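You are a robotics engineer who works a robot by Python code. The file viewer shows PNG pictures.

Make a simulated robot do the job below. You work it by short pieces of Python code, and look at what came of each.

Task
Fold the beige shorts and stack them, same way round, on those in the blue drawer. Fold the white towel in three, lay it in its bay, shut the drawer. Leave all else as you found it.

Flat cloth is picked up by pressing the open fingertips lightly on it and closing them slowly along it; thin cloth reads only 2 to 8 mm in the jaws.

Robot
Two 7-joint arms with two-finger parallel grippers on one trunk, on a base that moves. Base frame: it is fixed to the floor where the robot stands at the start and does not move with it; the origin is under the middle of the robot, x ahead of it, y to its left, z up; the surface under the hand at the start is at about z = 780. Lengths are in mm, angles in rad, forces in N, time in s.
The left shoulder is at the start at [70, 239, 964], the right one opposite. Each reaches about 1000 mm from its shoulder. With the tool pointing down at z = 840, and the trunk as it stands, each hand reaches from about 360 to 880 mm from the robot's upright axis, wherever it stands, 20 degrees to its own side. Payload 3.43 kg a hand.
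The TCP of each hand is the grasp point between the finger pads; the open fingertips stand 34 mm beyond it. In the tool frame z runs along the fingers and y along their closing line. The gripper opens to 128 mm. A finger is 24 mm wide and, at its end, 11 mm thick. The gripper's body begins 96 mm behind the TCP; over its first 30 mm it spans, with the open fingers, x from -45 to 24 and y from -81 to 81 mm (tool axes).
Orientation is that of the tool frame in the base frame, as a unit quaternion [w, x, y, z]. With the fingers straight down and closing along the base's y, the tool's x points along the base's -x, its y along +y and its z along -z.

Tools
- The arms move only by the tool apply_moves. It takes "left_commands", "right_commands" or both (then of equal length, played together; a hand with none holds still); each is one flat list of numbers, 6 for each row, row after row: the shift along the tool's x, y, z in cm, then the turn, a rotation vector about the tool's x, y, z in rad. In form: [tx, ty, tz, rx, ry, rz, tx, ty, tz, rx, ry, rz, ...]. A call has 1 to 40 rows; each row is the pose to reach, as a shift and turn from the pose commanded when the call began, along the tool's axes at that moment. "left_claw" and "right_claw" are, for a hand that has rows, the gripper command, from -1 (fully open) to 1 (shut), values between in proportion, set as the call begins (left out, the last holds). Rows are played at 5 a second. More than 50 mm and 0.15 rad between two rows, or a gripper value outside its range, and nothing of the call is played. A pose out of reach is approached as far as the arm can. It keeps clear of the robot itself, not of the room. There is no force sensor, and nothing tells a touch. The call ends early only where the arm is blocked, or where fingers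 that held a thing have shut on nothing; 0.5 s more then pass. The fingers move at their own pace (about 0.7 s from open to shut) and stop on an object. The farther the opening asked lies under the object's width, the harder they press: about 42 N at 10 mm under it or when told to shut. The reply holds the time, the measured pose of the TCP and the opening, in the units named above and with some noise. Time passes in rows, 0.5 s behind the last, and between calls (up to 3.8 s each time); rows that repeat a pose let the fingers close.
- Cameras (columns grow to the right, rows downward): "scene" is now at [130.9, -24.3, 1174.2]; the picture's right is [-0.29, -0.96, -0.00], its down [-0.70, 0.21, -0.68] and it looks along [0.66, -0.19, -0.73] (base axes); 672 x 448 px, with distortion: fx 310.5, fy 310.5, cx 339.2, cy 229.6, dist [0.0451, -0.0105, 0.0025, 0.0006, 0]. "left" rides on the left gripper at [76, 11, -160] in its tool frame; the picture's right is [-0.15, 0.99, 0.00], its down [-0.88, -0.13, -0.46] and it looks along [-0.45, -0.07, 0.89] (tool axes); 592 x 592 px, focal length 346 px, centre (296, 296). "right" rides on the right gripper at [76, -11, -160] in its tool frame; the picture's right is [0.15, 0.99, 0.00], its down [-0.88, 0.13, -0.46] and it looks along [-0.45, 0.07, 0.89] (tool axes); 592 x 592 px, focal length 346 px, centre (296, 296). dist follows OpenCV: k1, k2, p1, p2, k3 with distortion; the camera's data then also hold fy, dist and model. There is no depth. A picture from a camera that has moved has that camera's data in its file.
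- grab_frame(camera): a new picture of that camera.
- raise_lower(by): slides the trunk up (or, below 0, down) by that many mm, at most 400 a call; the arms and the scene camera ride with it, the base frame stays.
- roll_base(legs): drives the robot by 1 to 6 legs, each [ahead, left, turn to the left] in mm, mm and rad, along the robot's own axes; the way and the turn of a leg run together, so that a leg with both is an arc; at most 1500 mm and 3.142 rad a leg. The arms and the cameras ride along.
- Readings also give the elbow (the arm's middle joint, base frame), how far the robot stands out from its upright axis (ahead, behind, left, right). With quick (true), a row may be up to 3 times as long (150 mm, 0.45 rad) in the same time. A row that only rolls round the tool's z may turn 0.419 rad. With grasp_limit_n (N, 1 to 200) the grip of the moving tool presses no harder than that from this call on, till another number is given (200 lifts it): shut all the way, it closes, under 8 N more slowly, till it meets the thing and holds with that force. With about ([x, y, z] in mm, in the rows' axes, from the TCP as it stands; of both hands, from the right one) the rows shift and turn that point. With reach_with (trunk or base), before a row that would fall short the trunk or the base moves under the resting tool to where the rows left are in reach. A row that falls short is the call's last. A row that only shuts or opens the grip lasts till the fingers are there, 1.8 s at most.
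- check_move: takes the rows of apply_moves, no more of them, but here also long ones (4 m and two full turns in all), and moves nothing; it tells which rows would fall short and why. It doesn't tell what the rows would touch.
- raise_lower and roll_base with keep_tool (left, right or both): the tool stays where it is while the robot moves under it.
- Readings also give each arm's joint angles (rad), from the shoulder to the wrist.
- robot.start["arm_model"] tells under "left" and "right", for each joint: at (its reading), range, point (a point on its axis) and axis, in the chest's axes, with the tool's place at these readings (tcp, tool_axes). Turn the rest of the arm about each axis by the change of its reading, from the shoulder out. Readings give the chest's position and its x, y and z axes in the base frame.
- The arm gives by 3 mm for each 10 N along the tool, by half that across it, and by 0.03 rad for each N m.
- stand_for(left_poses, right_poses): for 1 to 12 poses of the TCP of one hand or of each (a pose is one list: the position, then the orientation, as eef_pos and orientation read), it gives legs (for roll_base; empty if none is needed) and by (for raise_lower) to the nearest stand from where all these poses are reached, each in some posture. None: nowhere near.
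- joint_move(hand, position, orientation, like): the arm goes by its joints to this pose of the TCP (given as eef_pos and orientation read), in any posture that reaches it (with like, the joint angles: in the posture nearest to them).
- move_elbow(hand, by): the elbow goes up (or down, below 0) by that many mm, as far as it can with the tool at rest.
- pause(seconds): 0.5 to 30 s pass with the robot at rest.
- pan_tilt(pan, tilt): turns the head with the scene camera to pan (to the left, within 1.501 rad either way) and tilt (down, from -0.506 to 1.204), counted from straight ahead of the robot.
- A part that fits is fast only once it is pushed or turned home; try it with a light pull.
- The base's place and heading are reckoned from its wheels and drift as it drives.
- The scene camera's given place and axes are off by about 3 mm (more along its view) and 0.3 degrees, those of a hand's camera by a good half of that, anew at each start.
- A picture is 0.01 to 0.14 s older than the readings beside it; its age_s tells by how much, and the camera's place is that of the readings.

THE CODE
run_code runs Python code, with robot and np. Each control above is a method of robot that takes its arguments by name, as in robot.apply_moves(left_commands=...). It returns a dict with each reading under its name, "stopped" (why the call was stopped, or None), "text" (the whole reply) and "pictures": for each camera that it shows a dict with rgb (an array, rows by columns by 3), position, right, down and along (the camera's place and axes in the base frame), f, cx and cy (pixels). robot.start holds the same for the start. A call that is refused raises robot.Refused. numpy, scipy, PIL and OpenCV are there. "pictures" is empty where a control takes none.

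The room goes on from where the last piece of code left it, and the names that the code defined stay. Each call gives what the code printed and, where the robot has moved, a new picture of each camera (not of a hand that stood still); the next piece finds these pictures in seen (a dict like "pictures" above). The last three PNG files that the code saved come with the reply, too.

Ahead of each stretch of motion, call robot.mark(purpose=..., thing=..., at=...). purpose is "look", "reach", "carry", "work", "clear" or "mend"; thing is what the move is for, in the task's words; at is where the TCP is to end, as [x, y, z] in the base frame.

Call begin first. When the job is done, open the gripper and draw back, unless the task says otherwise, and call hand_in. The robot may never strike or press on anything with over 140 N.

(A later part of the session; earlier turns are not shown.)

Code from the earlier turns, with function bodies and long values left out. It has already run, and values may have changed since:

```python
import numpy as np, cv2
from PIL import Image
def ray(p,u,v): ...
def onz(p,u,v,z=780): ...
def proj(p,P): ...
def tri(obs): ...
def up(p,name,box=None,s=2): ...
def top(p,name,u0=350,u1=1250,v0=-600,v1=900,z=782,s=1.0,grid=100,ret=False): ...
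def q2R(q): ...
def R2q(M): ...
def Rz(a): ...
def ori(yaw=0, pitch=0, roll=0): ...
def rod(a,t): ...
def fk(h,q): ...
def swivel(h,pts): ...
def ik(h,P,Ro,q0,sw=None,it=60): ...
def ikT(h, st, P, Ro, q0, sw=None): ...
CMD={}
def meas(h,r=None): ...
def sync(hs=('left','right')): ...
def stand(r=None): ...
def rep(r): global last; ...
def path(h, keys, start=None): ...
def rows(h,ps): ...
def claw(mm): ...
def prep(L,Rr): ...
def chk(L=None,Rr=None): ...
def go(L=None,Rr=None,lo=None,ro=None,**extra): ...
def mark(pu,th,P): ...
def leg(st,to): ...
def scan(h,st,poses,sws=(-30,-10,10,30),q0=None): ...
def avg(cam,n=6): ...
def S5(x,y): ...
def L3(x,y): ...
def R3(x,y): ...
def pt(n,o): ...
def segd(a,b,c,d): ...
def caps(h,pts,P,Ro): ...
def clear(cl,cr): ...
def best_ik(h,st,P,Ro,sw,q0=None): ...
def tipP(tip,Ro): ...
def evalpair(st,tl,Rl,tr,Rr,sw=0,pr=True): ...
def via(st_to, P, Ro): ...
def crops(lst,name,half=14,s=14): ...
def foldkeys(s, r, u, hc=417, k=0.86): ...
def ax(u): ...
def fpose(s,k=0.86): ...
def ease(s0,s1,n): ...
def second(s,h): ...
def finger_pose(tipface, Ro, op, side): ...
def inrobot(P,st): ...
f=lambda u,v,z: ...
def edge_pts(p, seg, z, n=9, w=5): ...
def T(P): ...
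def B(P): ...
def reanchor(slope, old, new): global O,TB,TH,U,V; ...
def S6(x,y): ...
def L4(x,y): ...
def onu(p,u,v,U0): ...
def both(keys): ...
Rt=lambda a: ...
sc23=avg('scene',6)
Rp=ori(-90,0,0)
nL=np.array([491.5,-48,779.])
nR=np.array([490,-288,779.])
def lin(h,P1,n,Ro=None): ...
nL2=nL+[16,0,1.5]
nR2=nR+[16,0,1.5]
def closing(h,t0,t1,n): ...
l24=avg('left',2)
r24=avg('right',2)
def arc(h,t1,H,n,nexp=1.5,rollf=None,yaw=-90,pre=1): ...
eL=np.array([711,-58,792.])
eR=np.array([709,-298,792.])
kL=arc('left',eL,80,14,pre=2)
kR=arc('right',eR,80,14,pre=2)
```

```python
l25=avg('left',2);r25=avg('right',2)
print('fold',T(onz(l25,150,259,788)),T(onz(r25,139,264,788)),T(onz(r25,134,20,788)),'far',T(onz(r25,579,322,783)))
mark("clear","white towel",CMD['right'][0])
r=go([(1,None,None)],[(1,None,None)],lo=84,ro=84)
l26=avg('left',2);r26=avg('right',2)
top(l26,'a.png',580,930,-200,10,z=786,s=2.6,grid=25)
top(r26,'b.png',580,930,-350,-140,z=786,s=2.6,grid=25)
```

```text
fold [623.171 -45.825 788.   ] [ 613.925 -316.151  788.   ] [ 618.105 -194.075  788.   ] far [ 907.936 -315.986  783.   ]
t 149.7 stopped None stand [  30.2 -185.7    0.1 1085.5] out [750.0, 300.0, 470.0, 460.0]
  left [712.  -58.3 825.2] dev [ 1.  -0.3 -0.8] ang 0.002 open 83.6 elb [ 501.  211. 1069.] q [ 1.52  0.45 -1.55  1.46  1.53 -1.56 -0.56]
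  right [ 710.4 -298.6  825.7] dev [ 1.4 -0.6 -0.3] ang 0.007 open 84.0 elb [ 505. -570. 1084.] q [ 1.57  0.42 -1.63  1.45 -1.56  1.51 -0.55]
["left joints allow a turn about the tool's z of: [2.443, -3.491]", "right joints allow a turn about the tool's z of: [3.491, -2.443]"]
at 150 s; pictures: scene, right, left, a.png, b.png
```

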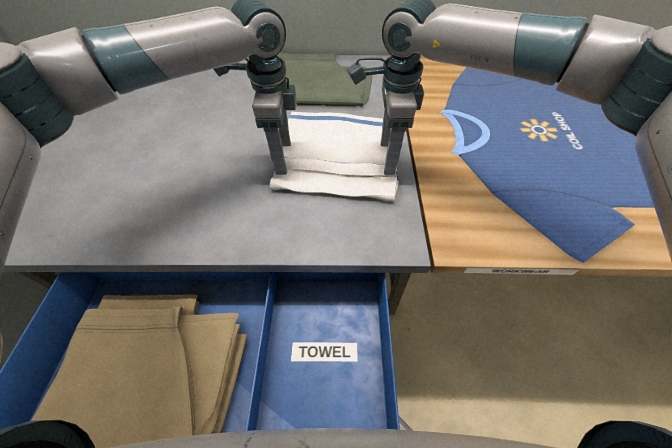

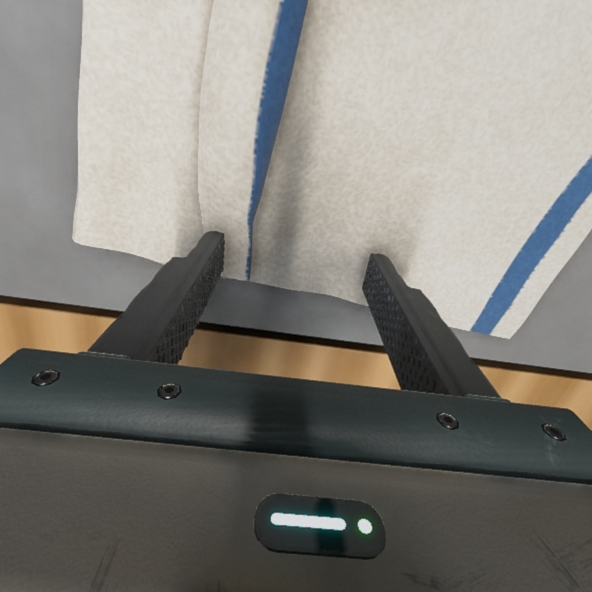

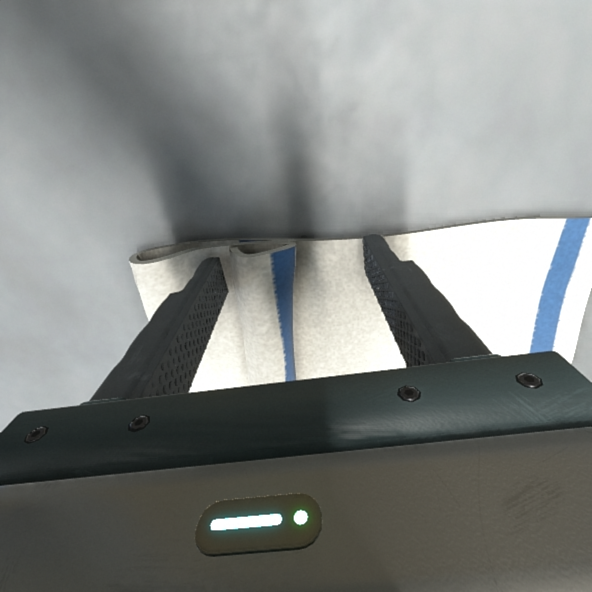

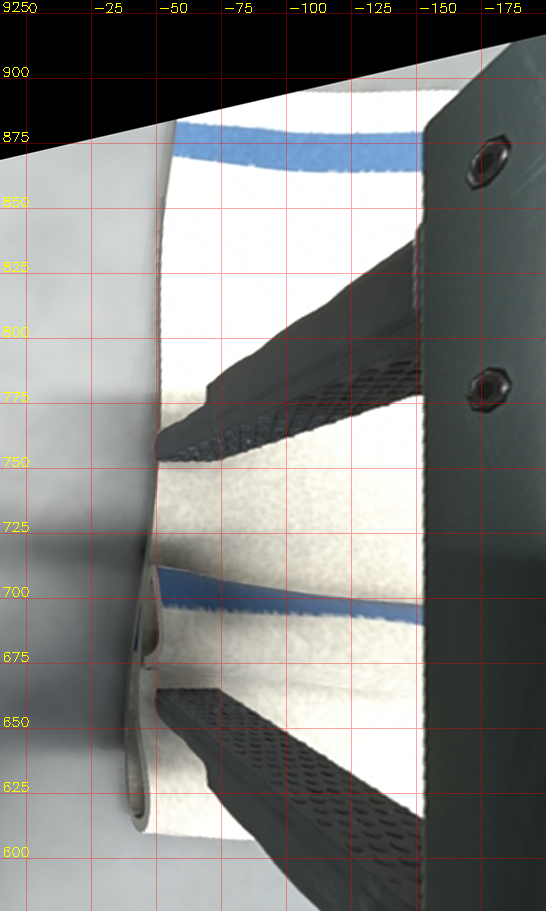

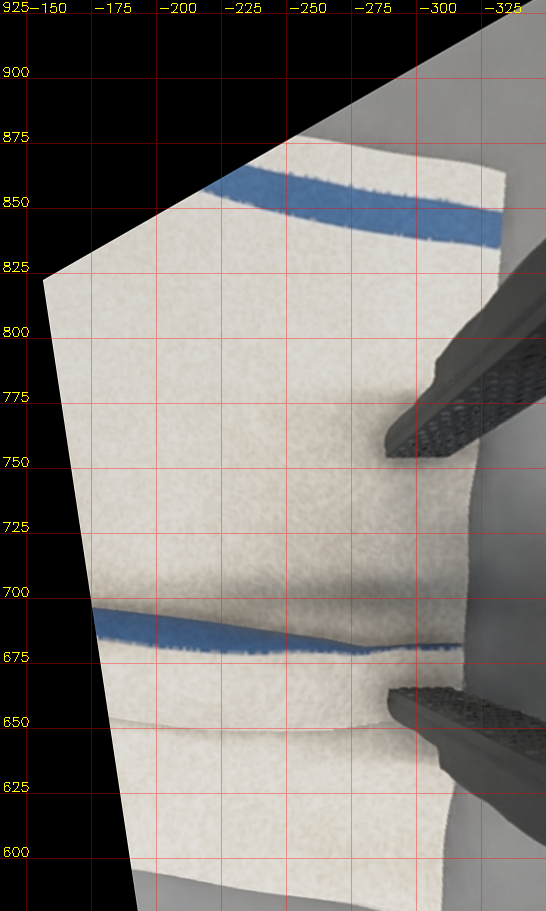

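```python
Rs=ori(-95,0,0)
def tk(n,u,v,z,Ro=None): Ro=Rs if Ro is None else Ro; return (n,tipP((u,v,z),Ro),Ro)
kL=[tk(2,711,-60,802),tk(3,698,-84,800),tk(2,698,-86,788.6),tk(7,762,-92,788.6),tk(2,778,-93,792),tk(3,790,-90,835)]
kR=[tk(2,709,-297,804),tk(3,682,-276,802),tk(2,682,-274,788.6),tk(7,744,-280,788.6),tk(2,760,-281,792),tk(3,772,-286,835)]
chk(kL,kR)
mark("mend","white towel, brush out the turned-back edge",kR[-2][1])
r=go(kL,kR)
```

```text
every row is in reach
t 154.0 stopped None stand [  30.2 -185.7    0.1 1089.9] out [830.0, 300.0, 390.0, 410.0]
  left [791.3 -91.2 868.7] dev [ 1.3 -1.2 -0.3] ang 0.005 open 83.6 elb [ 525.  125. 1092.] q [ 1.57  0.24 -1.51  1.03  1.54 -1.62 -0.87]
  right [ 773.5 -286.3  867.8] dev [ 1.5 -0.3 -1.2] ang 0.004 open 84.3 elb [ 520. -517. 1106.] q [ 1.61  0.29 -1.6   1.13 -1.53  1.57 -0.64]
["left joints allow a turn about the tool's z of: [2.094, -3.84]", "right joints allow a turn about the tool's z of: [3.665, -2.269]"]
at 154 s; pictures: scene, right, left
```

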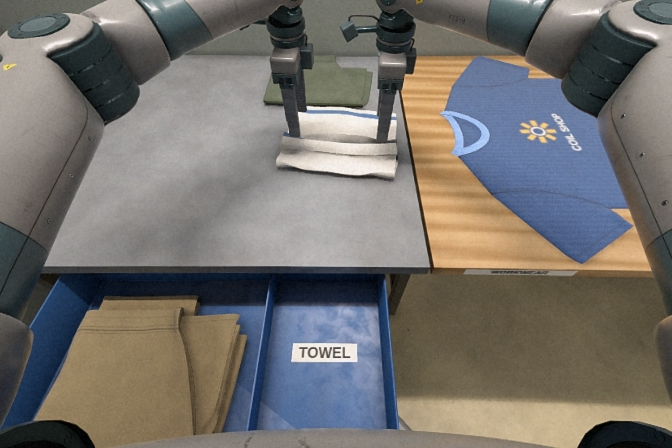

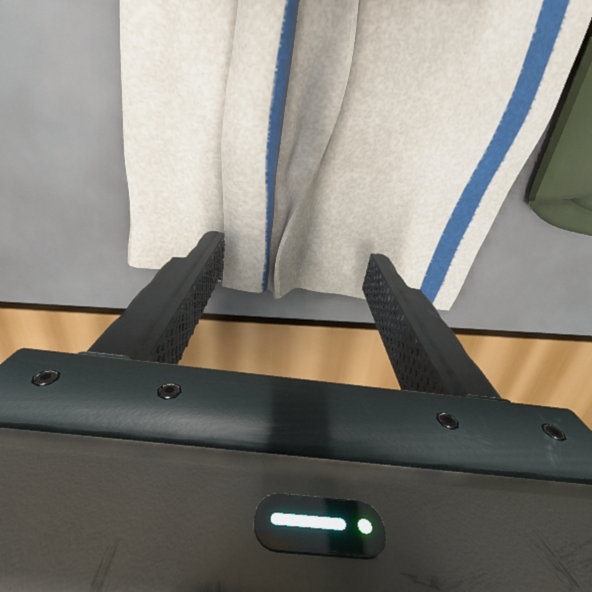

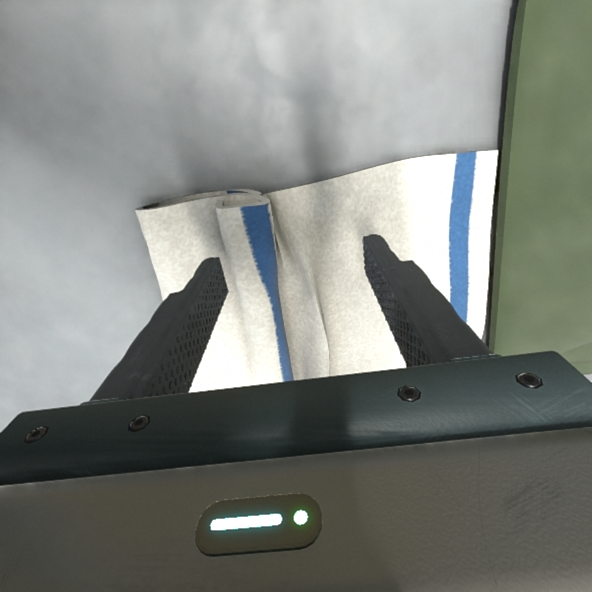

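```python
sc27=avg('scene',6);l27=avg('left',3);r27=avg('right',3)
top(l27,'a.png',600,1000,-250,30,z=786,s=2.6,grid=25)
top(r27,'b.png',600,1000,-370,-90,z=786,s=2.6,grid=25)
a=top(sc23,None,880,1250,-350,80,z=790,s=1.6,ret=True);b=top(sc27,None,880,1250,-350,80,z=790,s=1.6,ret=True)
im=np.array(Image.fromarray(l27['rgb']).crop((120,160,340,290)).resize((1376,813),Image.LANCZOS))
Image.fromarray(np.vstack([np.hstack([a,b]),im])).save('c.png')
```

```text
at 154 s; pictures: a.png, b.png, c.png
```

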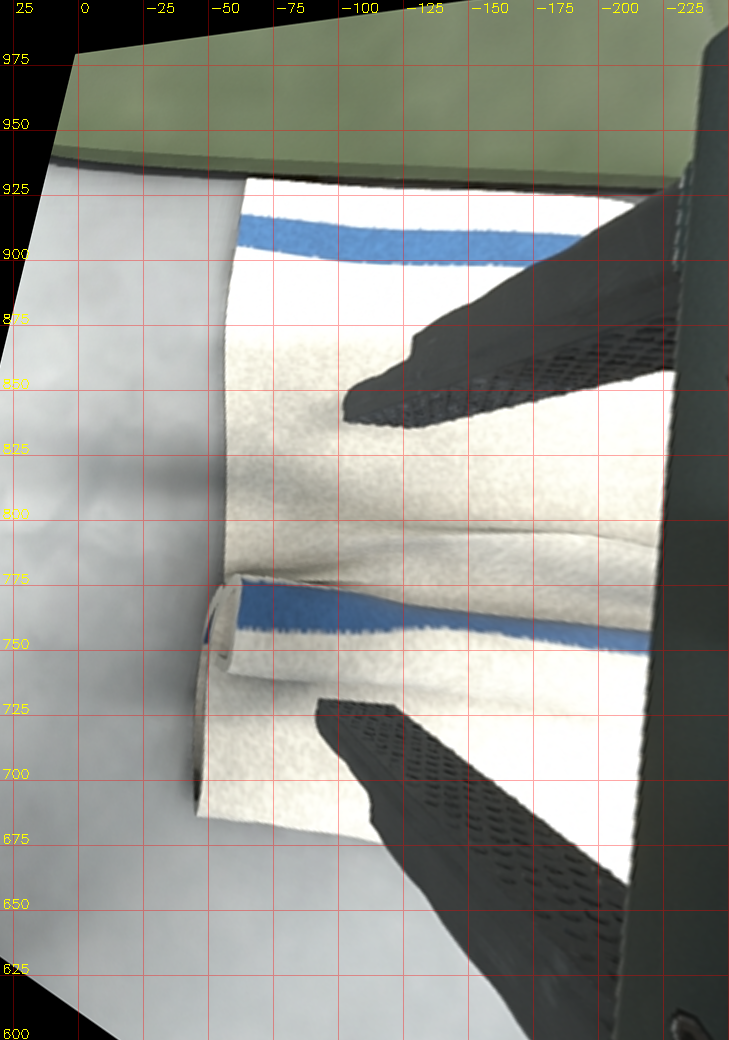

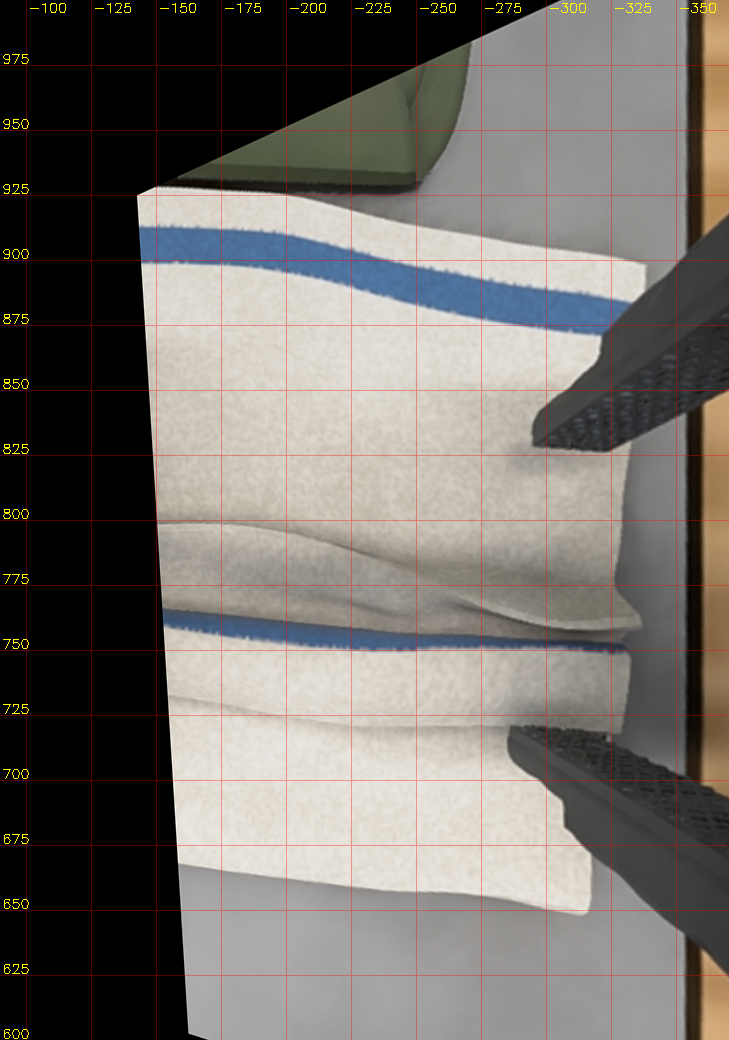

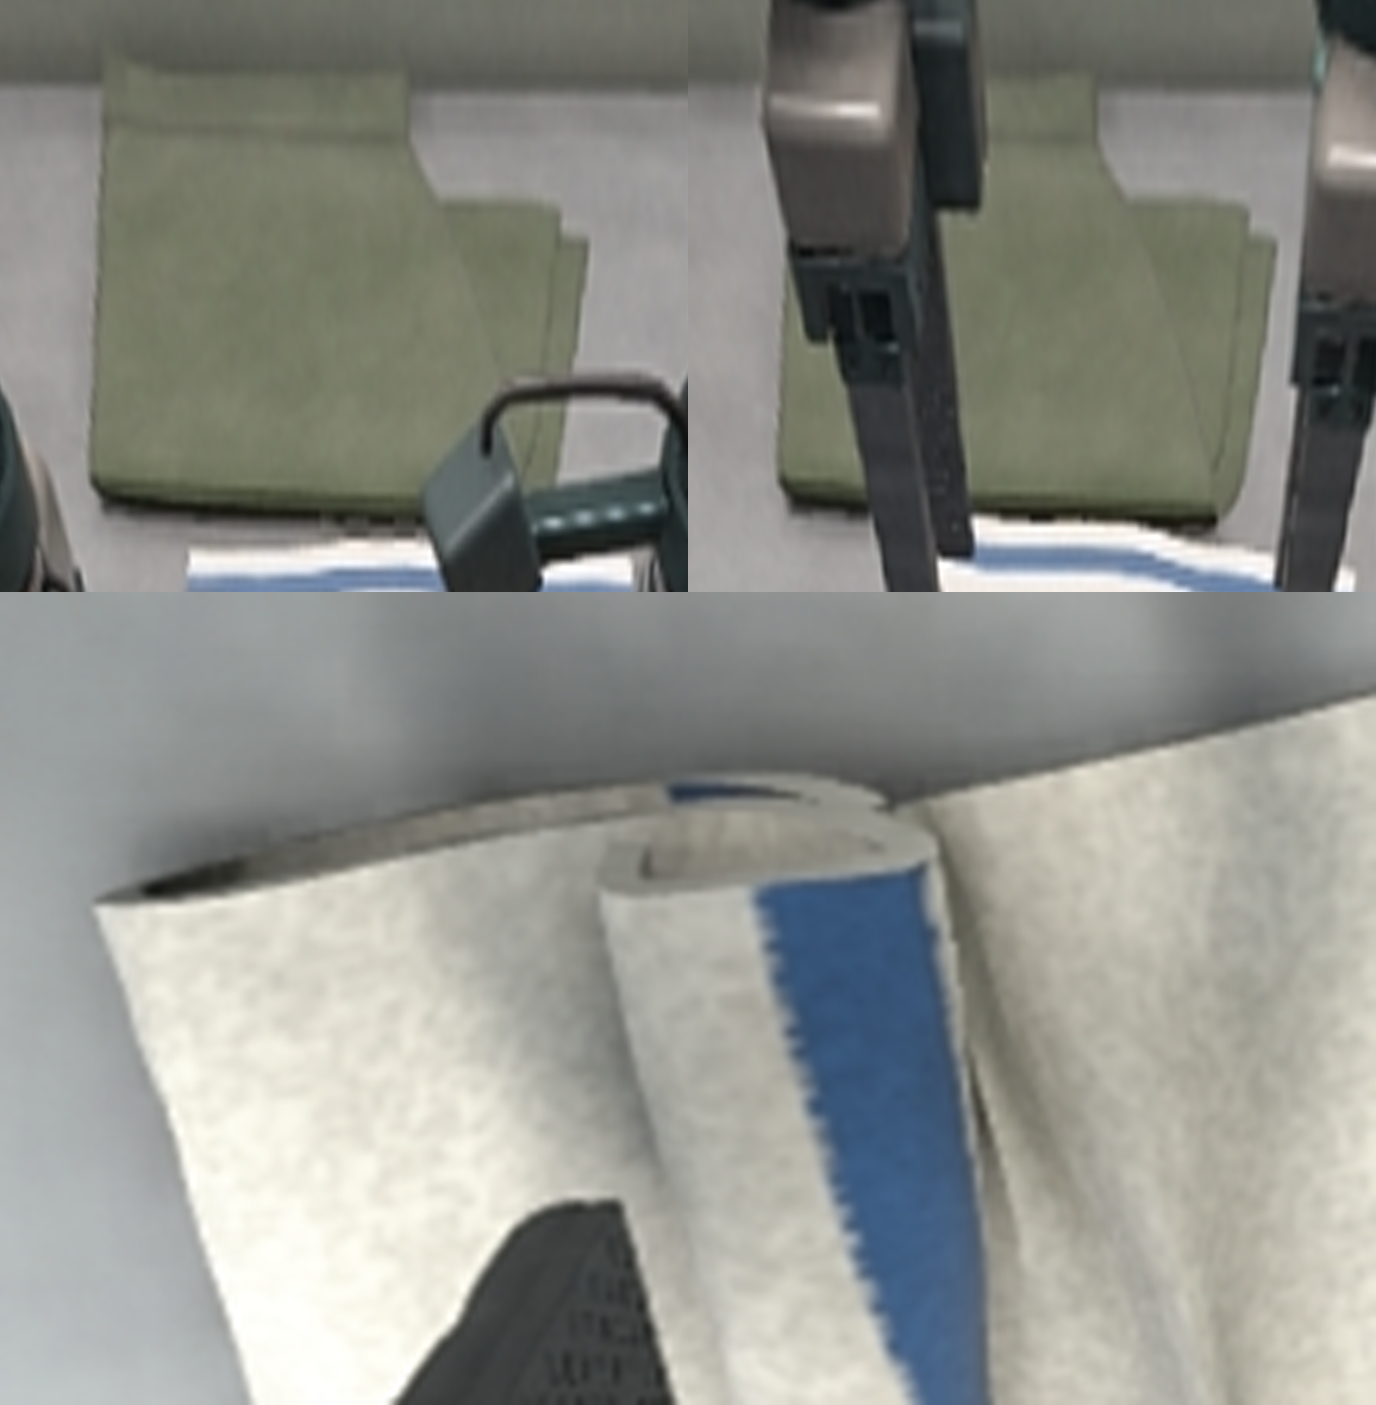

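```python
Rs=ori(-95,0,0);Rp=ori(-90,0,0)
kL=[tk(5,716,-82,808),tk(3,711,-82,786.3),tk(1,711,-82,786.3),tk(8,622,-72,786.3,Rp),tk(1,622,-72,786.3,Rp),tk(3,630,-72,825,Rp)]
kR=[tk(5,690,-284,808),tk(3,684,-284,786.3),tk(1,684,-284,786.3),tk(8,622,-276,786.3,Rp),tk(1,622,-276,786.3,Rp),tk(3,630,-277,825,Rp)]
mark("mend","white towel, draw it straight",kR[-2][1])
r=go(kL,kR,lo=3,ro=3)
```

```text
t 158.8 stopped None stand [  30.2 -185.7    0.1 1088.8] out [660.0, 300.0, 490.0, 470.0]
  left [630.5 -72.4 858.7] dev [ 0.5 -0.4 -0.3] ang 0.004 open 17.8 elb [ 490.  238. 1079.] q [ 1.54  0.52 -1.5   1.78  1.55 -1.63 -0.31]
  right [ 630.7 -277.8  858.5] dev [ 0.7 -0.8 -0.5] ang 0.006 open 17.2 elb [ 497. -592. 1100.] q [ 1.6   0.48 -1.59  1.75 -1.55  1.56 -0.3 ]
["left joints allow a turn about the tool's z of: [2.618, -3.316]", "right joints allow a turn about the tool's z of: [3.316, -2.618]"]
at 159 s; pictures: scene, right, left
```

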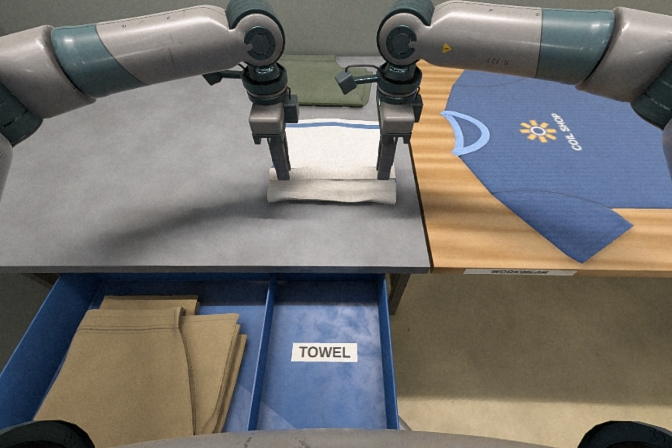

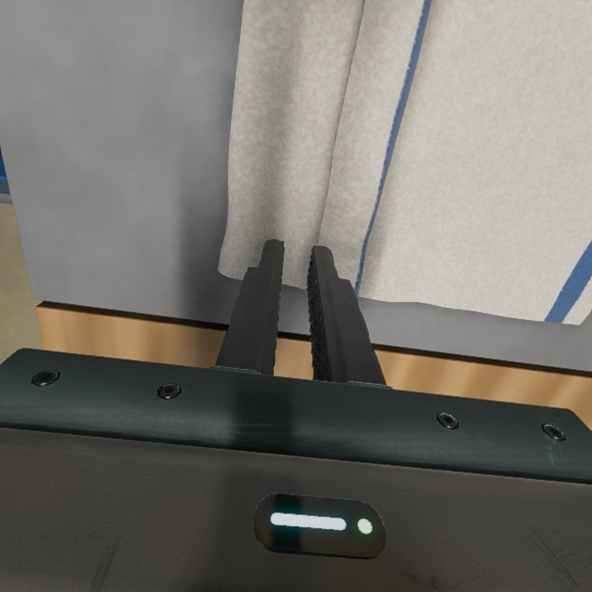

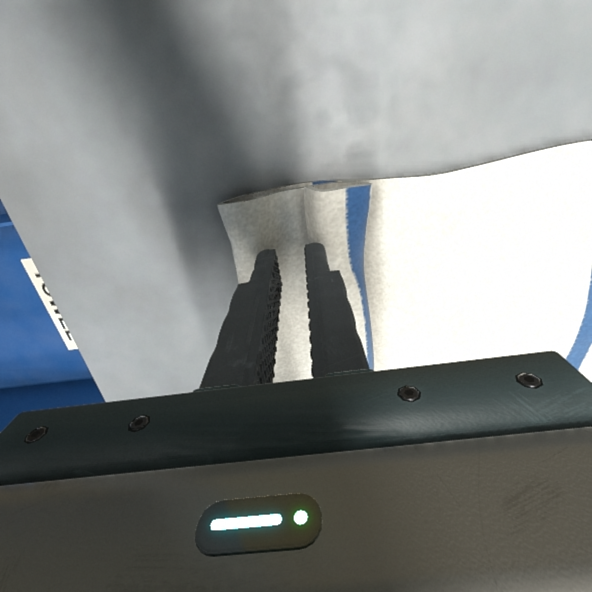

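```python
sc28=avg('scene',6);l28=avg('left',3);r28=avg('right',3)
top(l28,'a.png',550,920,-260,10,z=784,s=2.6,grid=25)
top(r28,'b.png',550,920,-360,-90,z=784,s=2.6,grid=25)
top(sc28,'c.png',520,960,-380,40,z=783,s=2.2,grid=25)
```

```text
at 159 s; pictures: a.png, b.png, c.png
```

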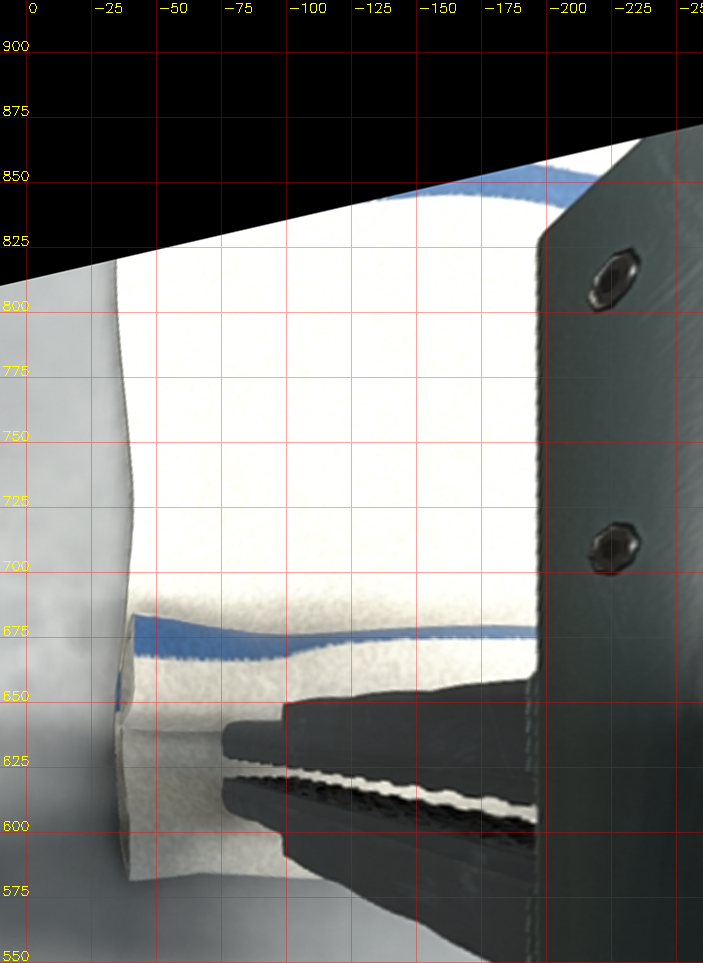

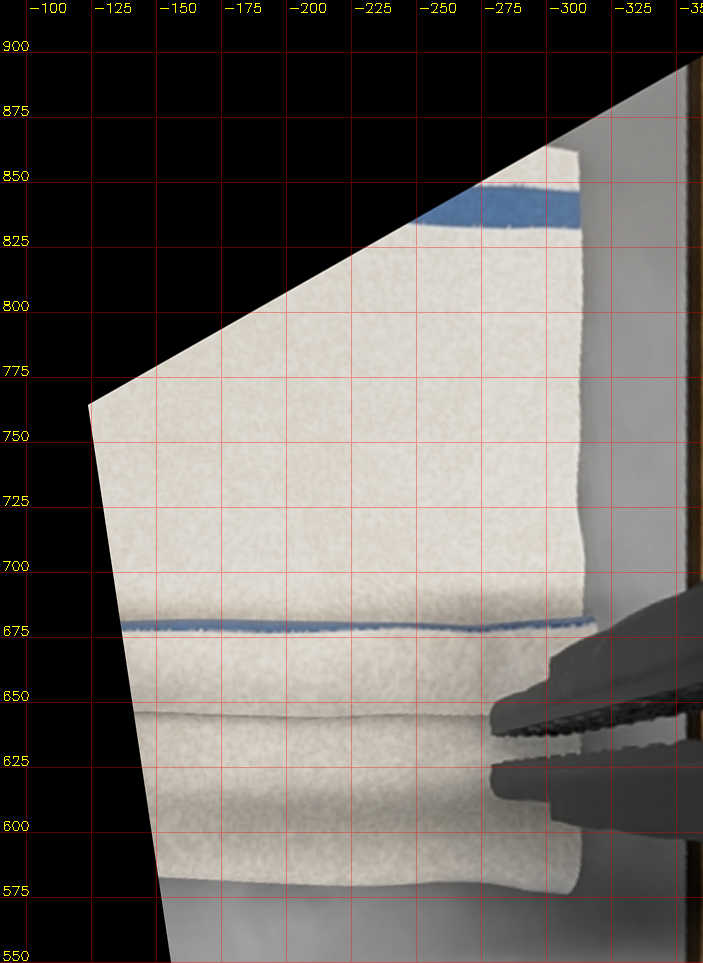

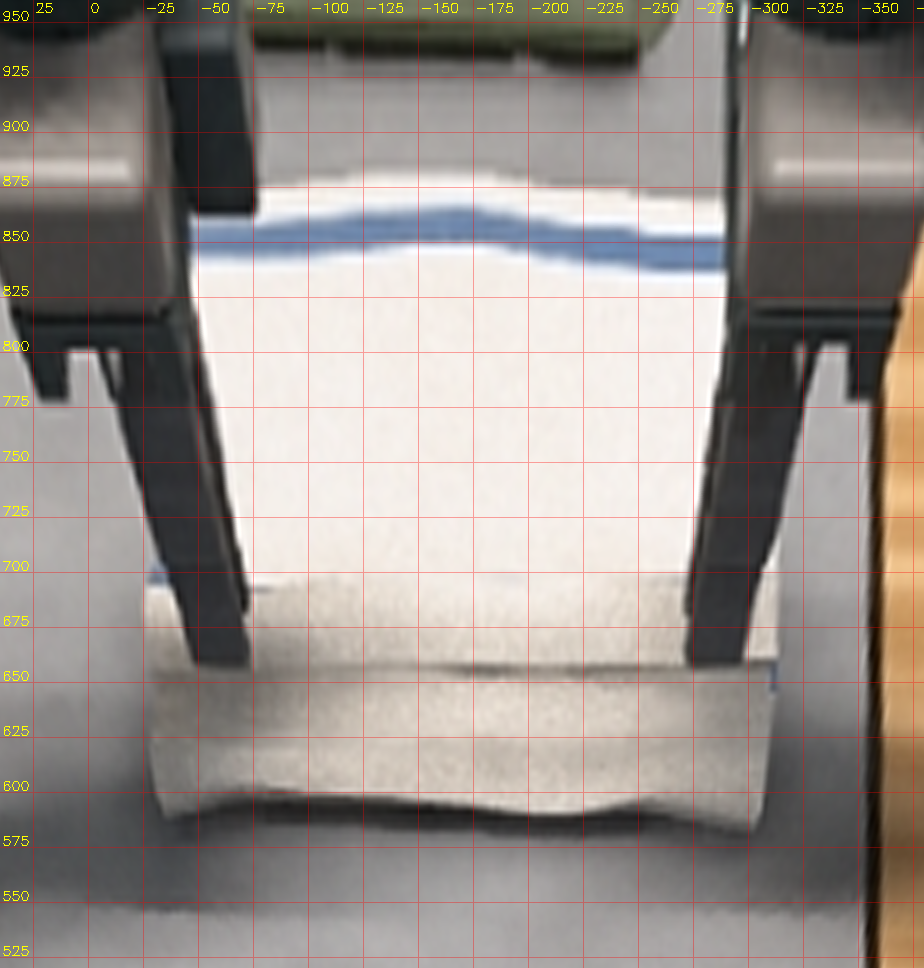

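```python
Rp=ori(-91.5,0,0)
pL=np.array([726,-62,780.7]);pR=np.array([720,-291,780.7])
mark("reach","white towel, line of the far third",tipP(pR,Rp))
r=go([tk(6,*(pL+[0,0,28]),Rp),tk(4,*pL,Rp)],[tk(6,*(pR+[0,0,28]),Rp),tk(4,*pR,Rp)],lo=43,ro=43)
```

```text
t 161.8 stopped None stand [  30.2 -185.7    0.1 1090.9] out [760.0, 300.0, 460.0, 450.0]
  left [726.6 -62.4 818.2] dev [ 0.6 -0.4  3.5] ang 0.006 open 43.1 elb [ 505.  198. 1060.] q [ 1.49  0.42 -1.53  1.39  1.49 -1.57 -0.62]
  right [ 720.6 -291.4  817.7] dev [ 0.6 -0.4  3. ] ang 0.008 open 42.7 elb [ 509. -558. 1079.] q [ 1.54  0.39 -1.62  1.4  -1.59  1.5  -0.54]
["left joints allow a turn about the tool's z of: [2.269, -3.665]", "right joints allow a turn about the tool's z of: [3.491, -2.443]"]
at 162 s; pictures: scene, right, left
```

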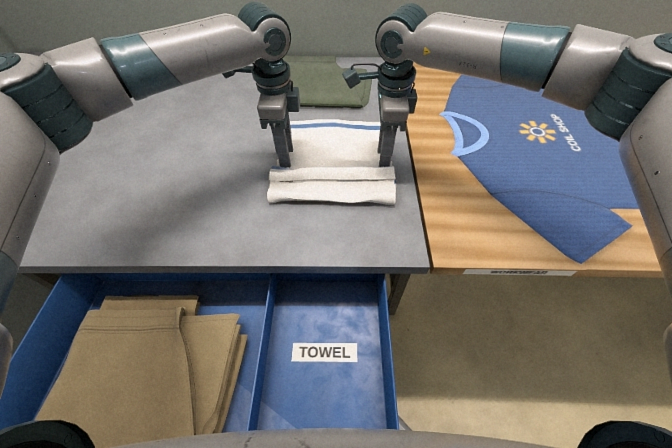

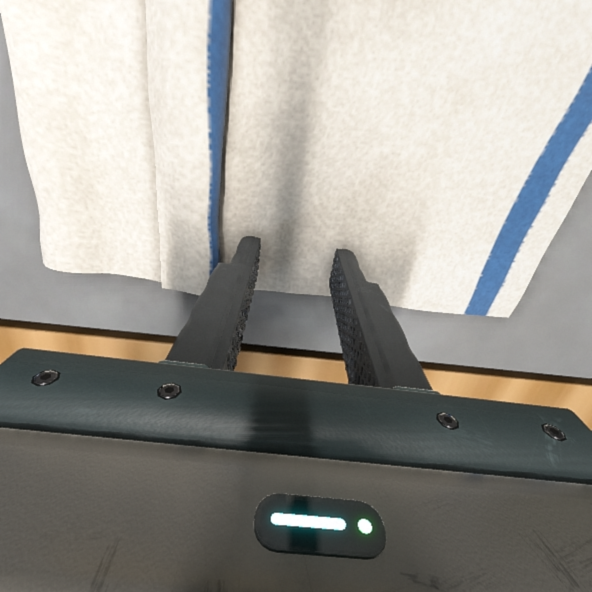

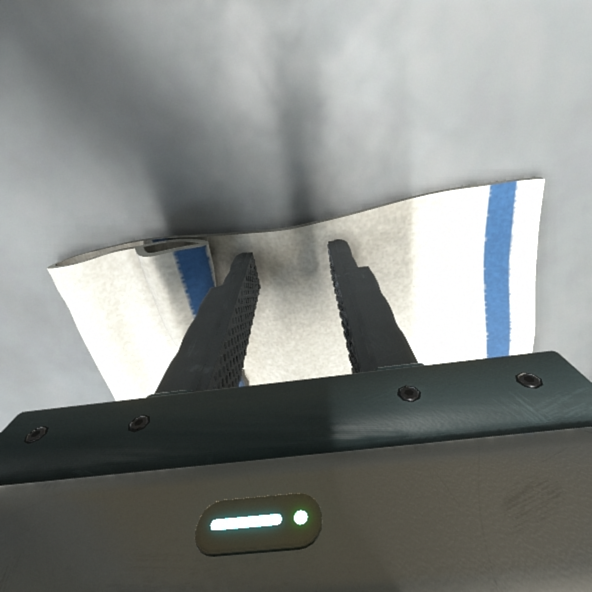

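```python
print('far corners',T(onz(seen['left'],544,179,783)),T(onz(seen['left'],536,340,783)),T(onz(seen['right'],508,317,783)))
r=go([tk(2,*(pL+[0,0,0.8]),Rp)],[tk(2,*(pR+[0,0,0.8]),Rp)],lo=0,ro=0,grasp_limit_n=7)
r=go([(1,None,None)],[(1,None,None)],lo=0,ro=0,grasp_limit_n=7)
```

```text
far corners [866.279 -37.968 783.   ] [ 877.306 -145.78   783.   ] [ 862.73  -313.197  783.   ]
t 165.6 stopped None stand [  30.2 -185.7    0.1 1090.6] out [760.0, 300.0, 460.0, 450.0]
  left [727.5 -62.8 818.1] dev [ 1.5 -0.8  2.6] ang 0.002 open 5.1 elb [ 506.  197. 1060.] q [ 1.49  0.41 -1.52  1.38  1.49 -1.57 -0.63]
  right [ 721.5 -291.2  817.8] dev [ 1.5 -0.2  2.3] ang 0.006 open 5.3 elb [ 509. -558. 1078.] q [ 1.54  0.39 -1.62  1.39 -1.59  1.5  -0.55]
["left joints allow a turn about the tool's z of: [2.269, -3.665]", "right joints allow a turn about the tool's z of: [3.491, -2.443]"]
t 165.9 stopped None stand [  30.2 -185.7    0.1 1090.6] out [760.0, 300.0, 460.0, 450.0]
  left [727.5 -62.8 818.1] dev [ 1.5 -0.8  2.6] ang 0.002 open 5.1 elb [ 506.  197. 1059.] q [ 1.49  0.41 -1.52  1.38  1.49 -1.57 -0.63]
  right [ 721.5 -291.2  817.8] dev [ 1.5 -0.2  2.3] ang 0.006 open 5.3 elb [ 509. -558. 1078.] q [ 1.54  0.39 -1.62  1.39 -1.59  1.5  -0.55]
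["left joints allow a turn about the tool's z of: [2.269, -3.665]", "right joints allow a turn about the tool's z of: [3.491, -2.443]"]
at 166 s; pictures: scene, right, left
```

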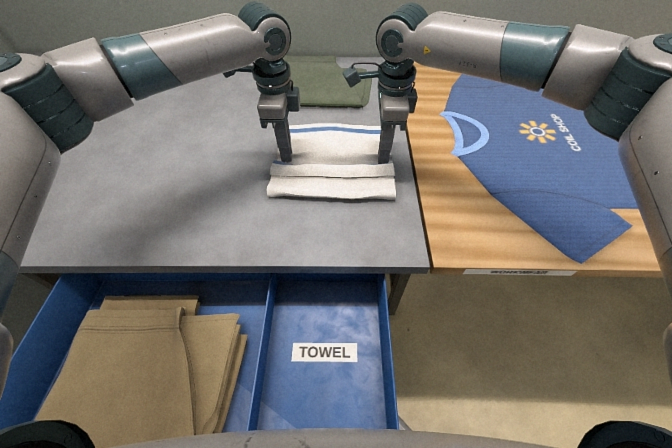

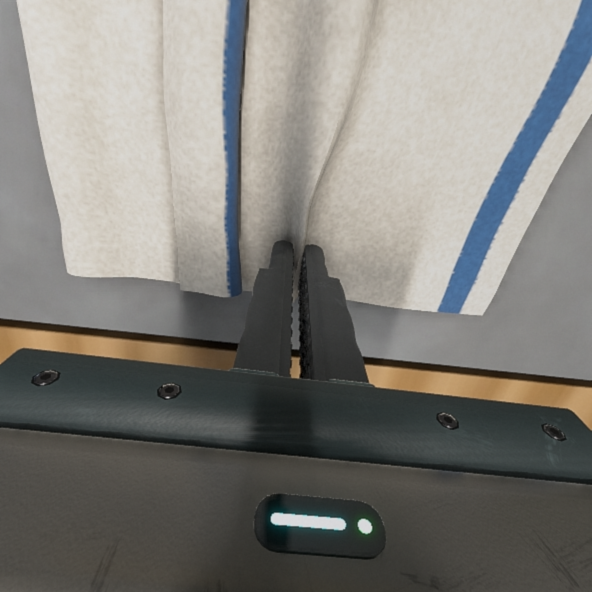

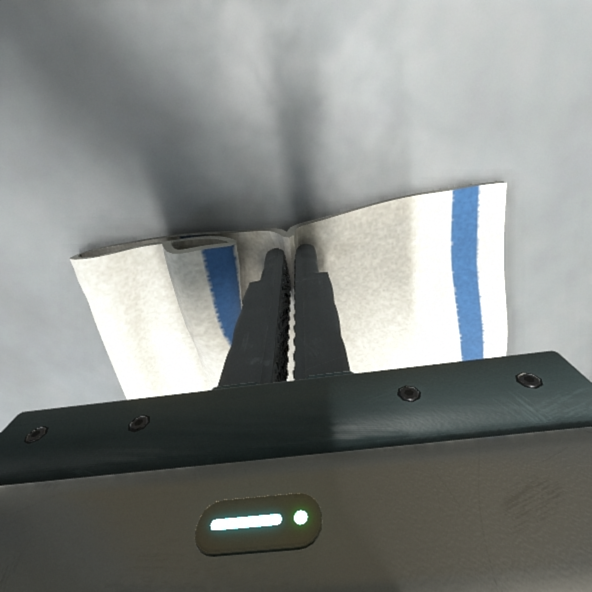

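```python
mark("carry","white towel",tipP(pR+[0,0,315],Rp))
r=go([tk(2,*(pL+[0,0,8]),Rp),tk(13,*(pL+[0,0,210]),Rp)],[tk(2,*(pR+[0,0,8]),Rp),tk(13,*(pR+[0,0,210]),Rp)],lo=0,ro=0,grasp_limit_n=14)
```

```text
t 169.3 stopped None stand [  30.2 -185.7    0.1 1090.1] out [760.0, 300.0, 440.0, 430.0]
  left [ 727.3  -62.4 1024.2] dev [ 1.3 -0.4 -0.5] ang 0.000 open 4.8 elb [ 500.  182. 1186.] q [ 1.8   0.38 -1.49  1.28  1.73 -1.78 -0.66]
  right [ 721.4 -292.  1023.8] dev [ 1.4 -1.  -0.9] ang 0.006 open 5.1 elb [ 501. -544. 1192.] q [ 1.81  0.36 -1.51  1.29 -1.39  1.76 -0.59]
["left joints allow a turn about the tool's z of: [2.269, -3.665]", "right joints allow a turn about the tool's z of: [3.665, -2.269]"]
at 169 s; pictures: scene, right, left
```

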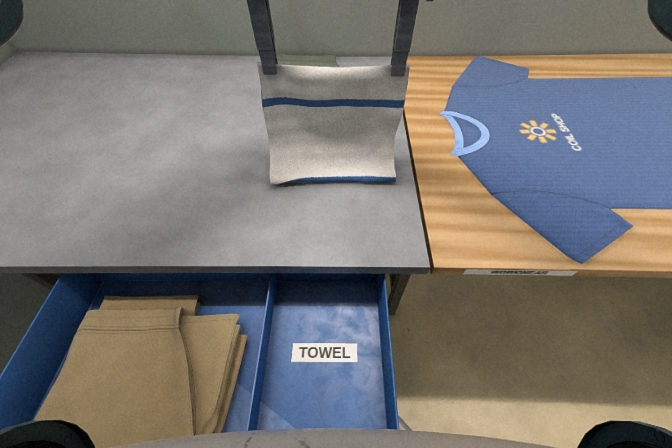

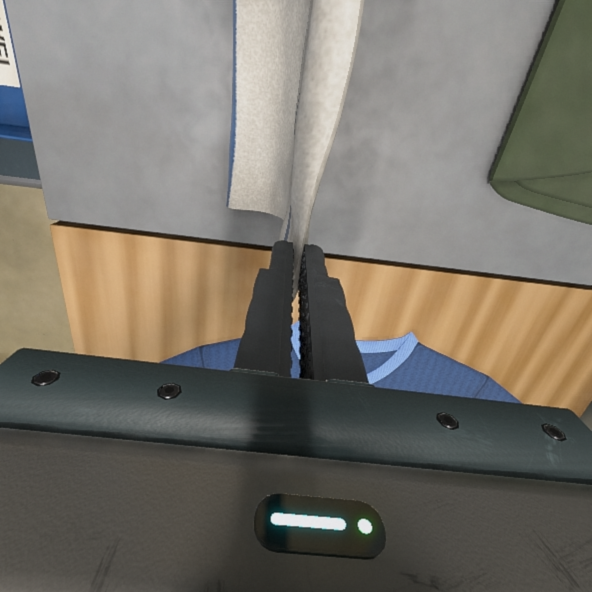

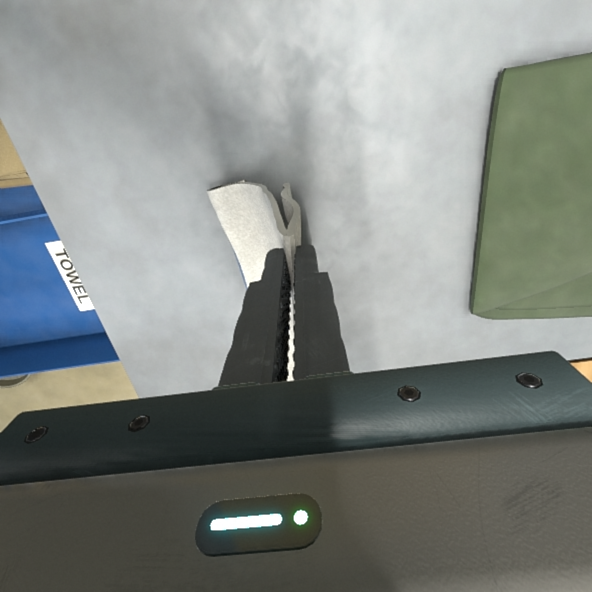

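```python
r=robot.raise_lower(by=105);last=r;sync();rep(r)
```

```text
t 172.3 stopped None stand [  30.2 -185.7    0.1 1194.3] out [760.0, 300.0, 440.0, 430.0]
  left [ 728.1  -62.4 1128.1] dev [0. 0. 0.] ang 0.000 open 4.8 elb [ 500.  182. 1291.] q [ 1.8   0.38 -1.49  1.28  1.73 -1.78 -0.66]
  right [ 721.9 -291.6 1127.6] dev [0. 0. 0.] ang 0.000 open 5.1 elb [ 501. -544. 1297.] q [ 1.82  0.36 -1.52  1.3  -1.38  1.76 -0.59]
at 172 s; pictures: scene, right, left
```

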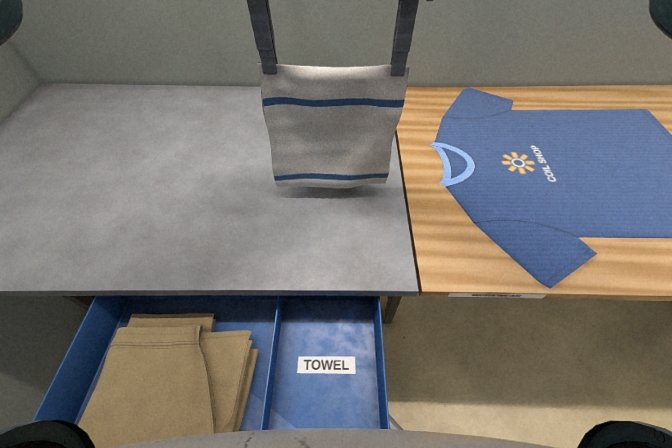

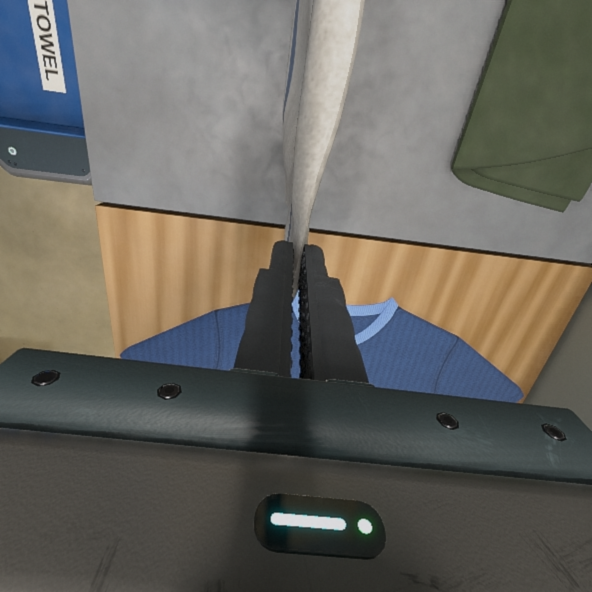

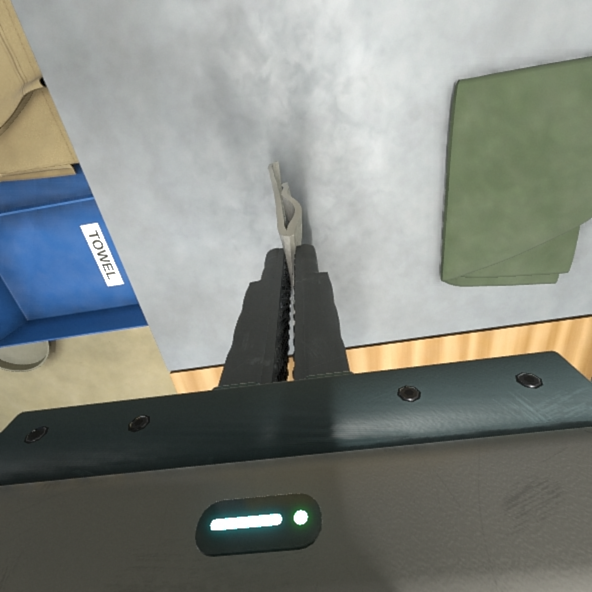

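```python
sc29=avg('scene',6);l29=avg('left',3);r29=avg('right',3)
up(sc29,'a.png',(240,45,430,205),6);up(l29,'b.png',(240,140,340,260),8)
for uv in [(260,62),(409,65),(335,65),(264,103),(403,104),(275,178),(388,176),(276,186),(386,183),(330,188)]: print(uv,onu(sc29,*uv,720).round())
pt('bottom left',[(sc29,276,186),(l29,273,162)])
Ry=ori(0,0,0)
for st in [(-300,-200,15,1194),(-290,-170,10,1194),(-280,-220,22,1194)]:
    print(st)
    for v,z in [(-85,960),(-235,790),(-100,655)]:
        evalpair(st,(150,v,z),Ry,(379,v,z),Ry)
    evalpair(st,(150,-85,1094),Ry,(379,-85,1094),Ry)
```

```text
(260, 62) [ 720.  -47. 1114.]
(409, 65) [ 720. -310. 1108.]
(335, 65) [ 720. -179. 1109.]
(264, 103) [ 720.  -38. 1035.]
(403, 104) [ 720. -313. 1033.]
(275, 178) [720. -25. 829.]
(388, 176) [ 720. -309.  835.]
(276, 186) [720. -22. 799.]
(386, 183) [ 720. -307.  810.]
(330, 188) [ 720. -162.  792.]
bottom left [702.4 -29.2 818.9] [array([ 0.7, -0.2]), array([-0.7, -1.3])]
(-300, -200, 15, 1194)
(-300, -200, 15, 1194) L e0 m0.41 q[ 1.6  0.3 -1.5  2.   1.6 -1.6  1.5] R e0 m0.40 q[ 1.6  0.3 -1.6  1.4 -1.5  1.6 -1.8] wall 537 clr 63
(-300, -200, 15, 1194) L e0 m0.33 q[ 1.4 -0.1 -1.8  1.8  1.4 -1.4  1.6] R e0 m0.58 q[ 1.3  0.6 -1.6  1.6 -1.8  1.4 -1.9] wall 686 clr 63
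(-300, -200, 15, 1194) L e0 m0.62 q[ 1.2  0.2 -1.9  1.8  1.1 -1.3  1.4] R e0 m0.65 q[ 1.2  0.2 -1.7  1.1 -1.8  1.2 -2. ] wall 572 clr 63
(-300, -200, 15, 1194) L e0 m0.29 q[ 1.8  0.3 -1.4  1.9  1.9 -1.7  1.4] R e0 m0.24 q[ 1.8  0.3 -1.5  1.2 -1.4  1.8 -1.9] wall 545 clr 63
(-290, -170, 10, 1194)
(-290, -170, 10, 1194) L e0 m0.41 q[ 1.6  0.3 -1.5  2.1  1.6 -1.6  1.6] R e0 m0.40 q[ 1.6  0.3 -1.6  1.4 -1.5  1.6 -1.9] wall 532 clr 63
(-290, -170, 10, 1194) L e0 m0.35 q[ 1.4 -0.  -1.8  1.8  1.4 -1.4  1.7] R e0 m0.58 q[ 1.4  0.6 -1.6  1.6 -1.7  1.4 -2. ] wall 685 clr 63
(-290, -170, 10, 1194) L e0 m0.65 q[ 1.2  0.2 -1.9  1.8  1.1 -1.3  1.5] R e0 m0.60 q[ 1.2  0.2 -1.7  1.1 -1.8  1.2 -2. ] wall 564 clr 63
(-290, -170, 10, 1194) L e0 m0.29 q[ 1.8  0.3 -1.4  2.   1.9 -1.7  1.6] R e0 m0.24 q[ 1.8  0.2 -1.5  1.3 -1.4  1.8 -1.9] wall 537 clr 63
(-280, -220, 22, 1194)
(-280, -220, 22, 1194) L e0 m0.41 q[ 1.6  0.2 -1.5  2.   1.6 -1.6  1.4] R e0 m0.40 q[ 1.6  0.5 -1.6  1.5 -1.5  1.6 -1.7] wall 541 clr 63
(-280, -220, 22, 1194) L e0 m0.26 q[ 1.4 -0.1 -1.8  1.8  1.4 -1.4  1.6] R e0 m0.57 q[ 1.3  0.8 -1.6  1.7 -1.8  1.4 -1.8] wall 687 clr 63
(-280, -220, 22, 1194) L e0 m0.55 q[ 1.2  0.1 -1.9  1.8  1.1 -1.3  1.3] R e0 m0.75 q[ 1.2  0.4 -1.6  1.3 -1.9  1.3 -1.8] wall 578 clr 63
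(-280, -220, 22, 1194) L e0 m0.28 q[ 1.8  0.2 -1.4  1.9  1.9 -1.7  1.4] R e0 m0.25 q[ 1.8  0.4 -1.5  1.4 -1.4  1.8 -1.7] wall 550 clr 63
at 176 s; pictures: a.png, b.png
```

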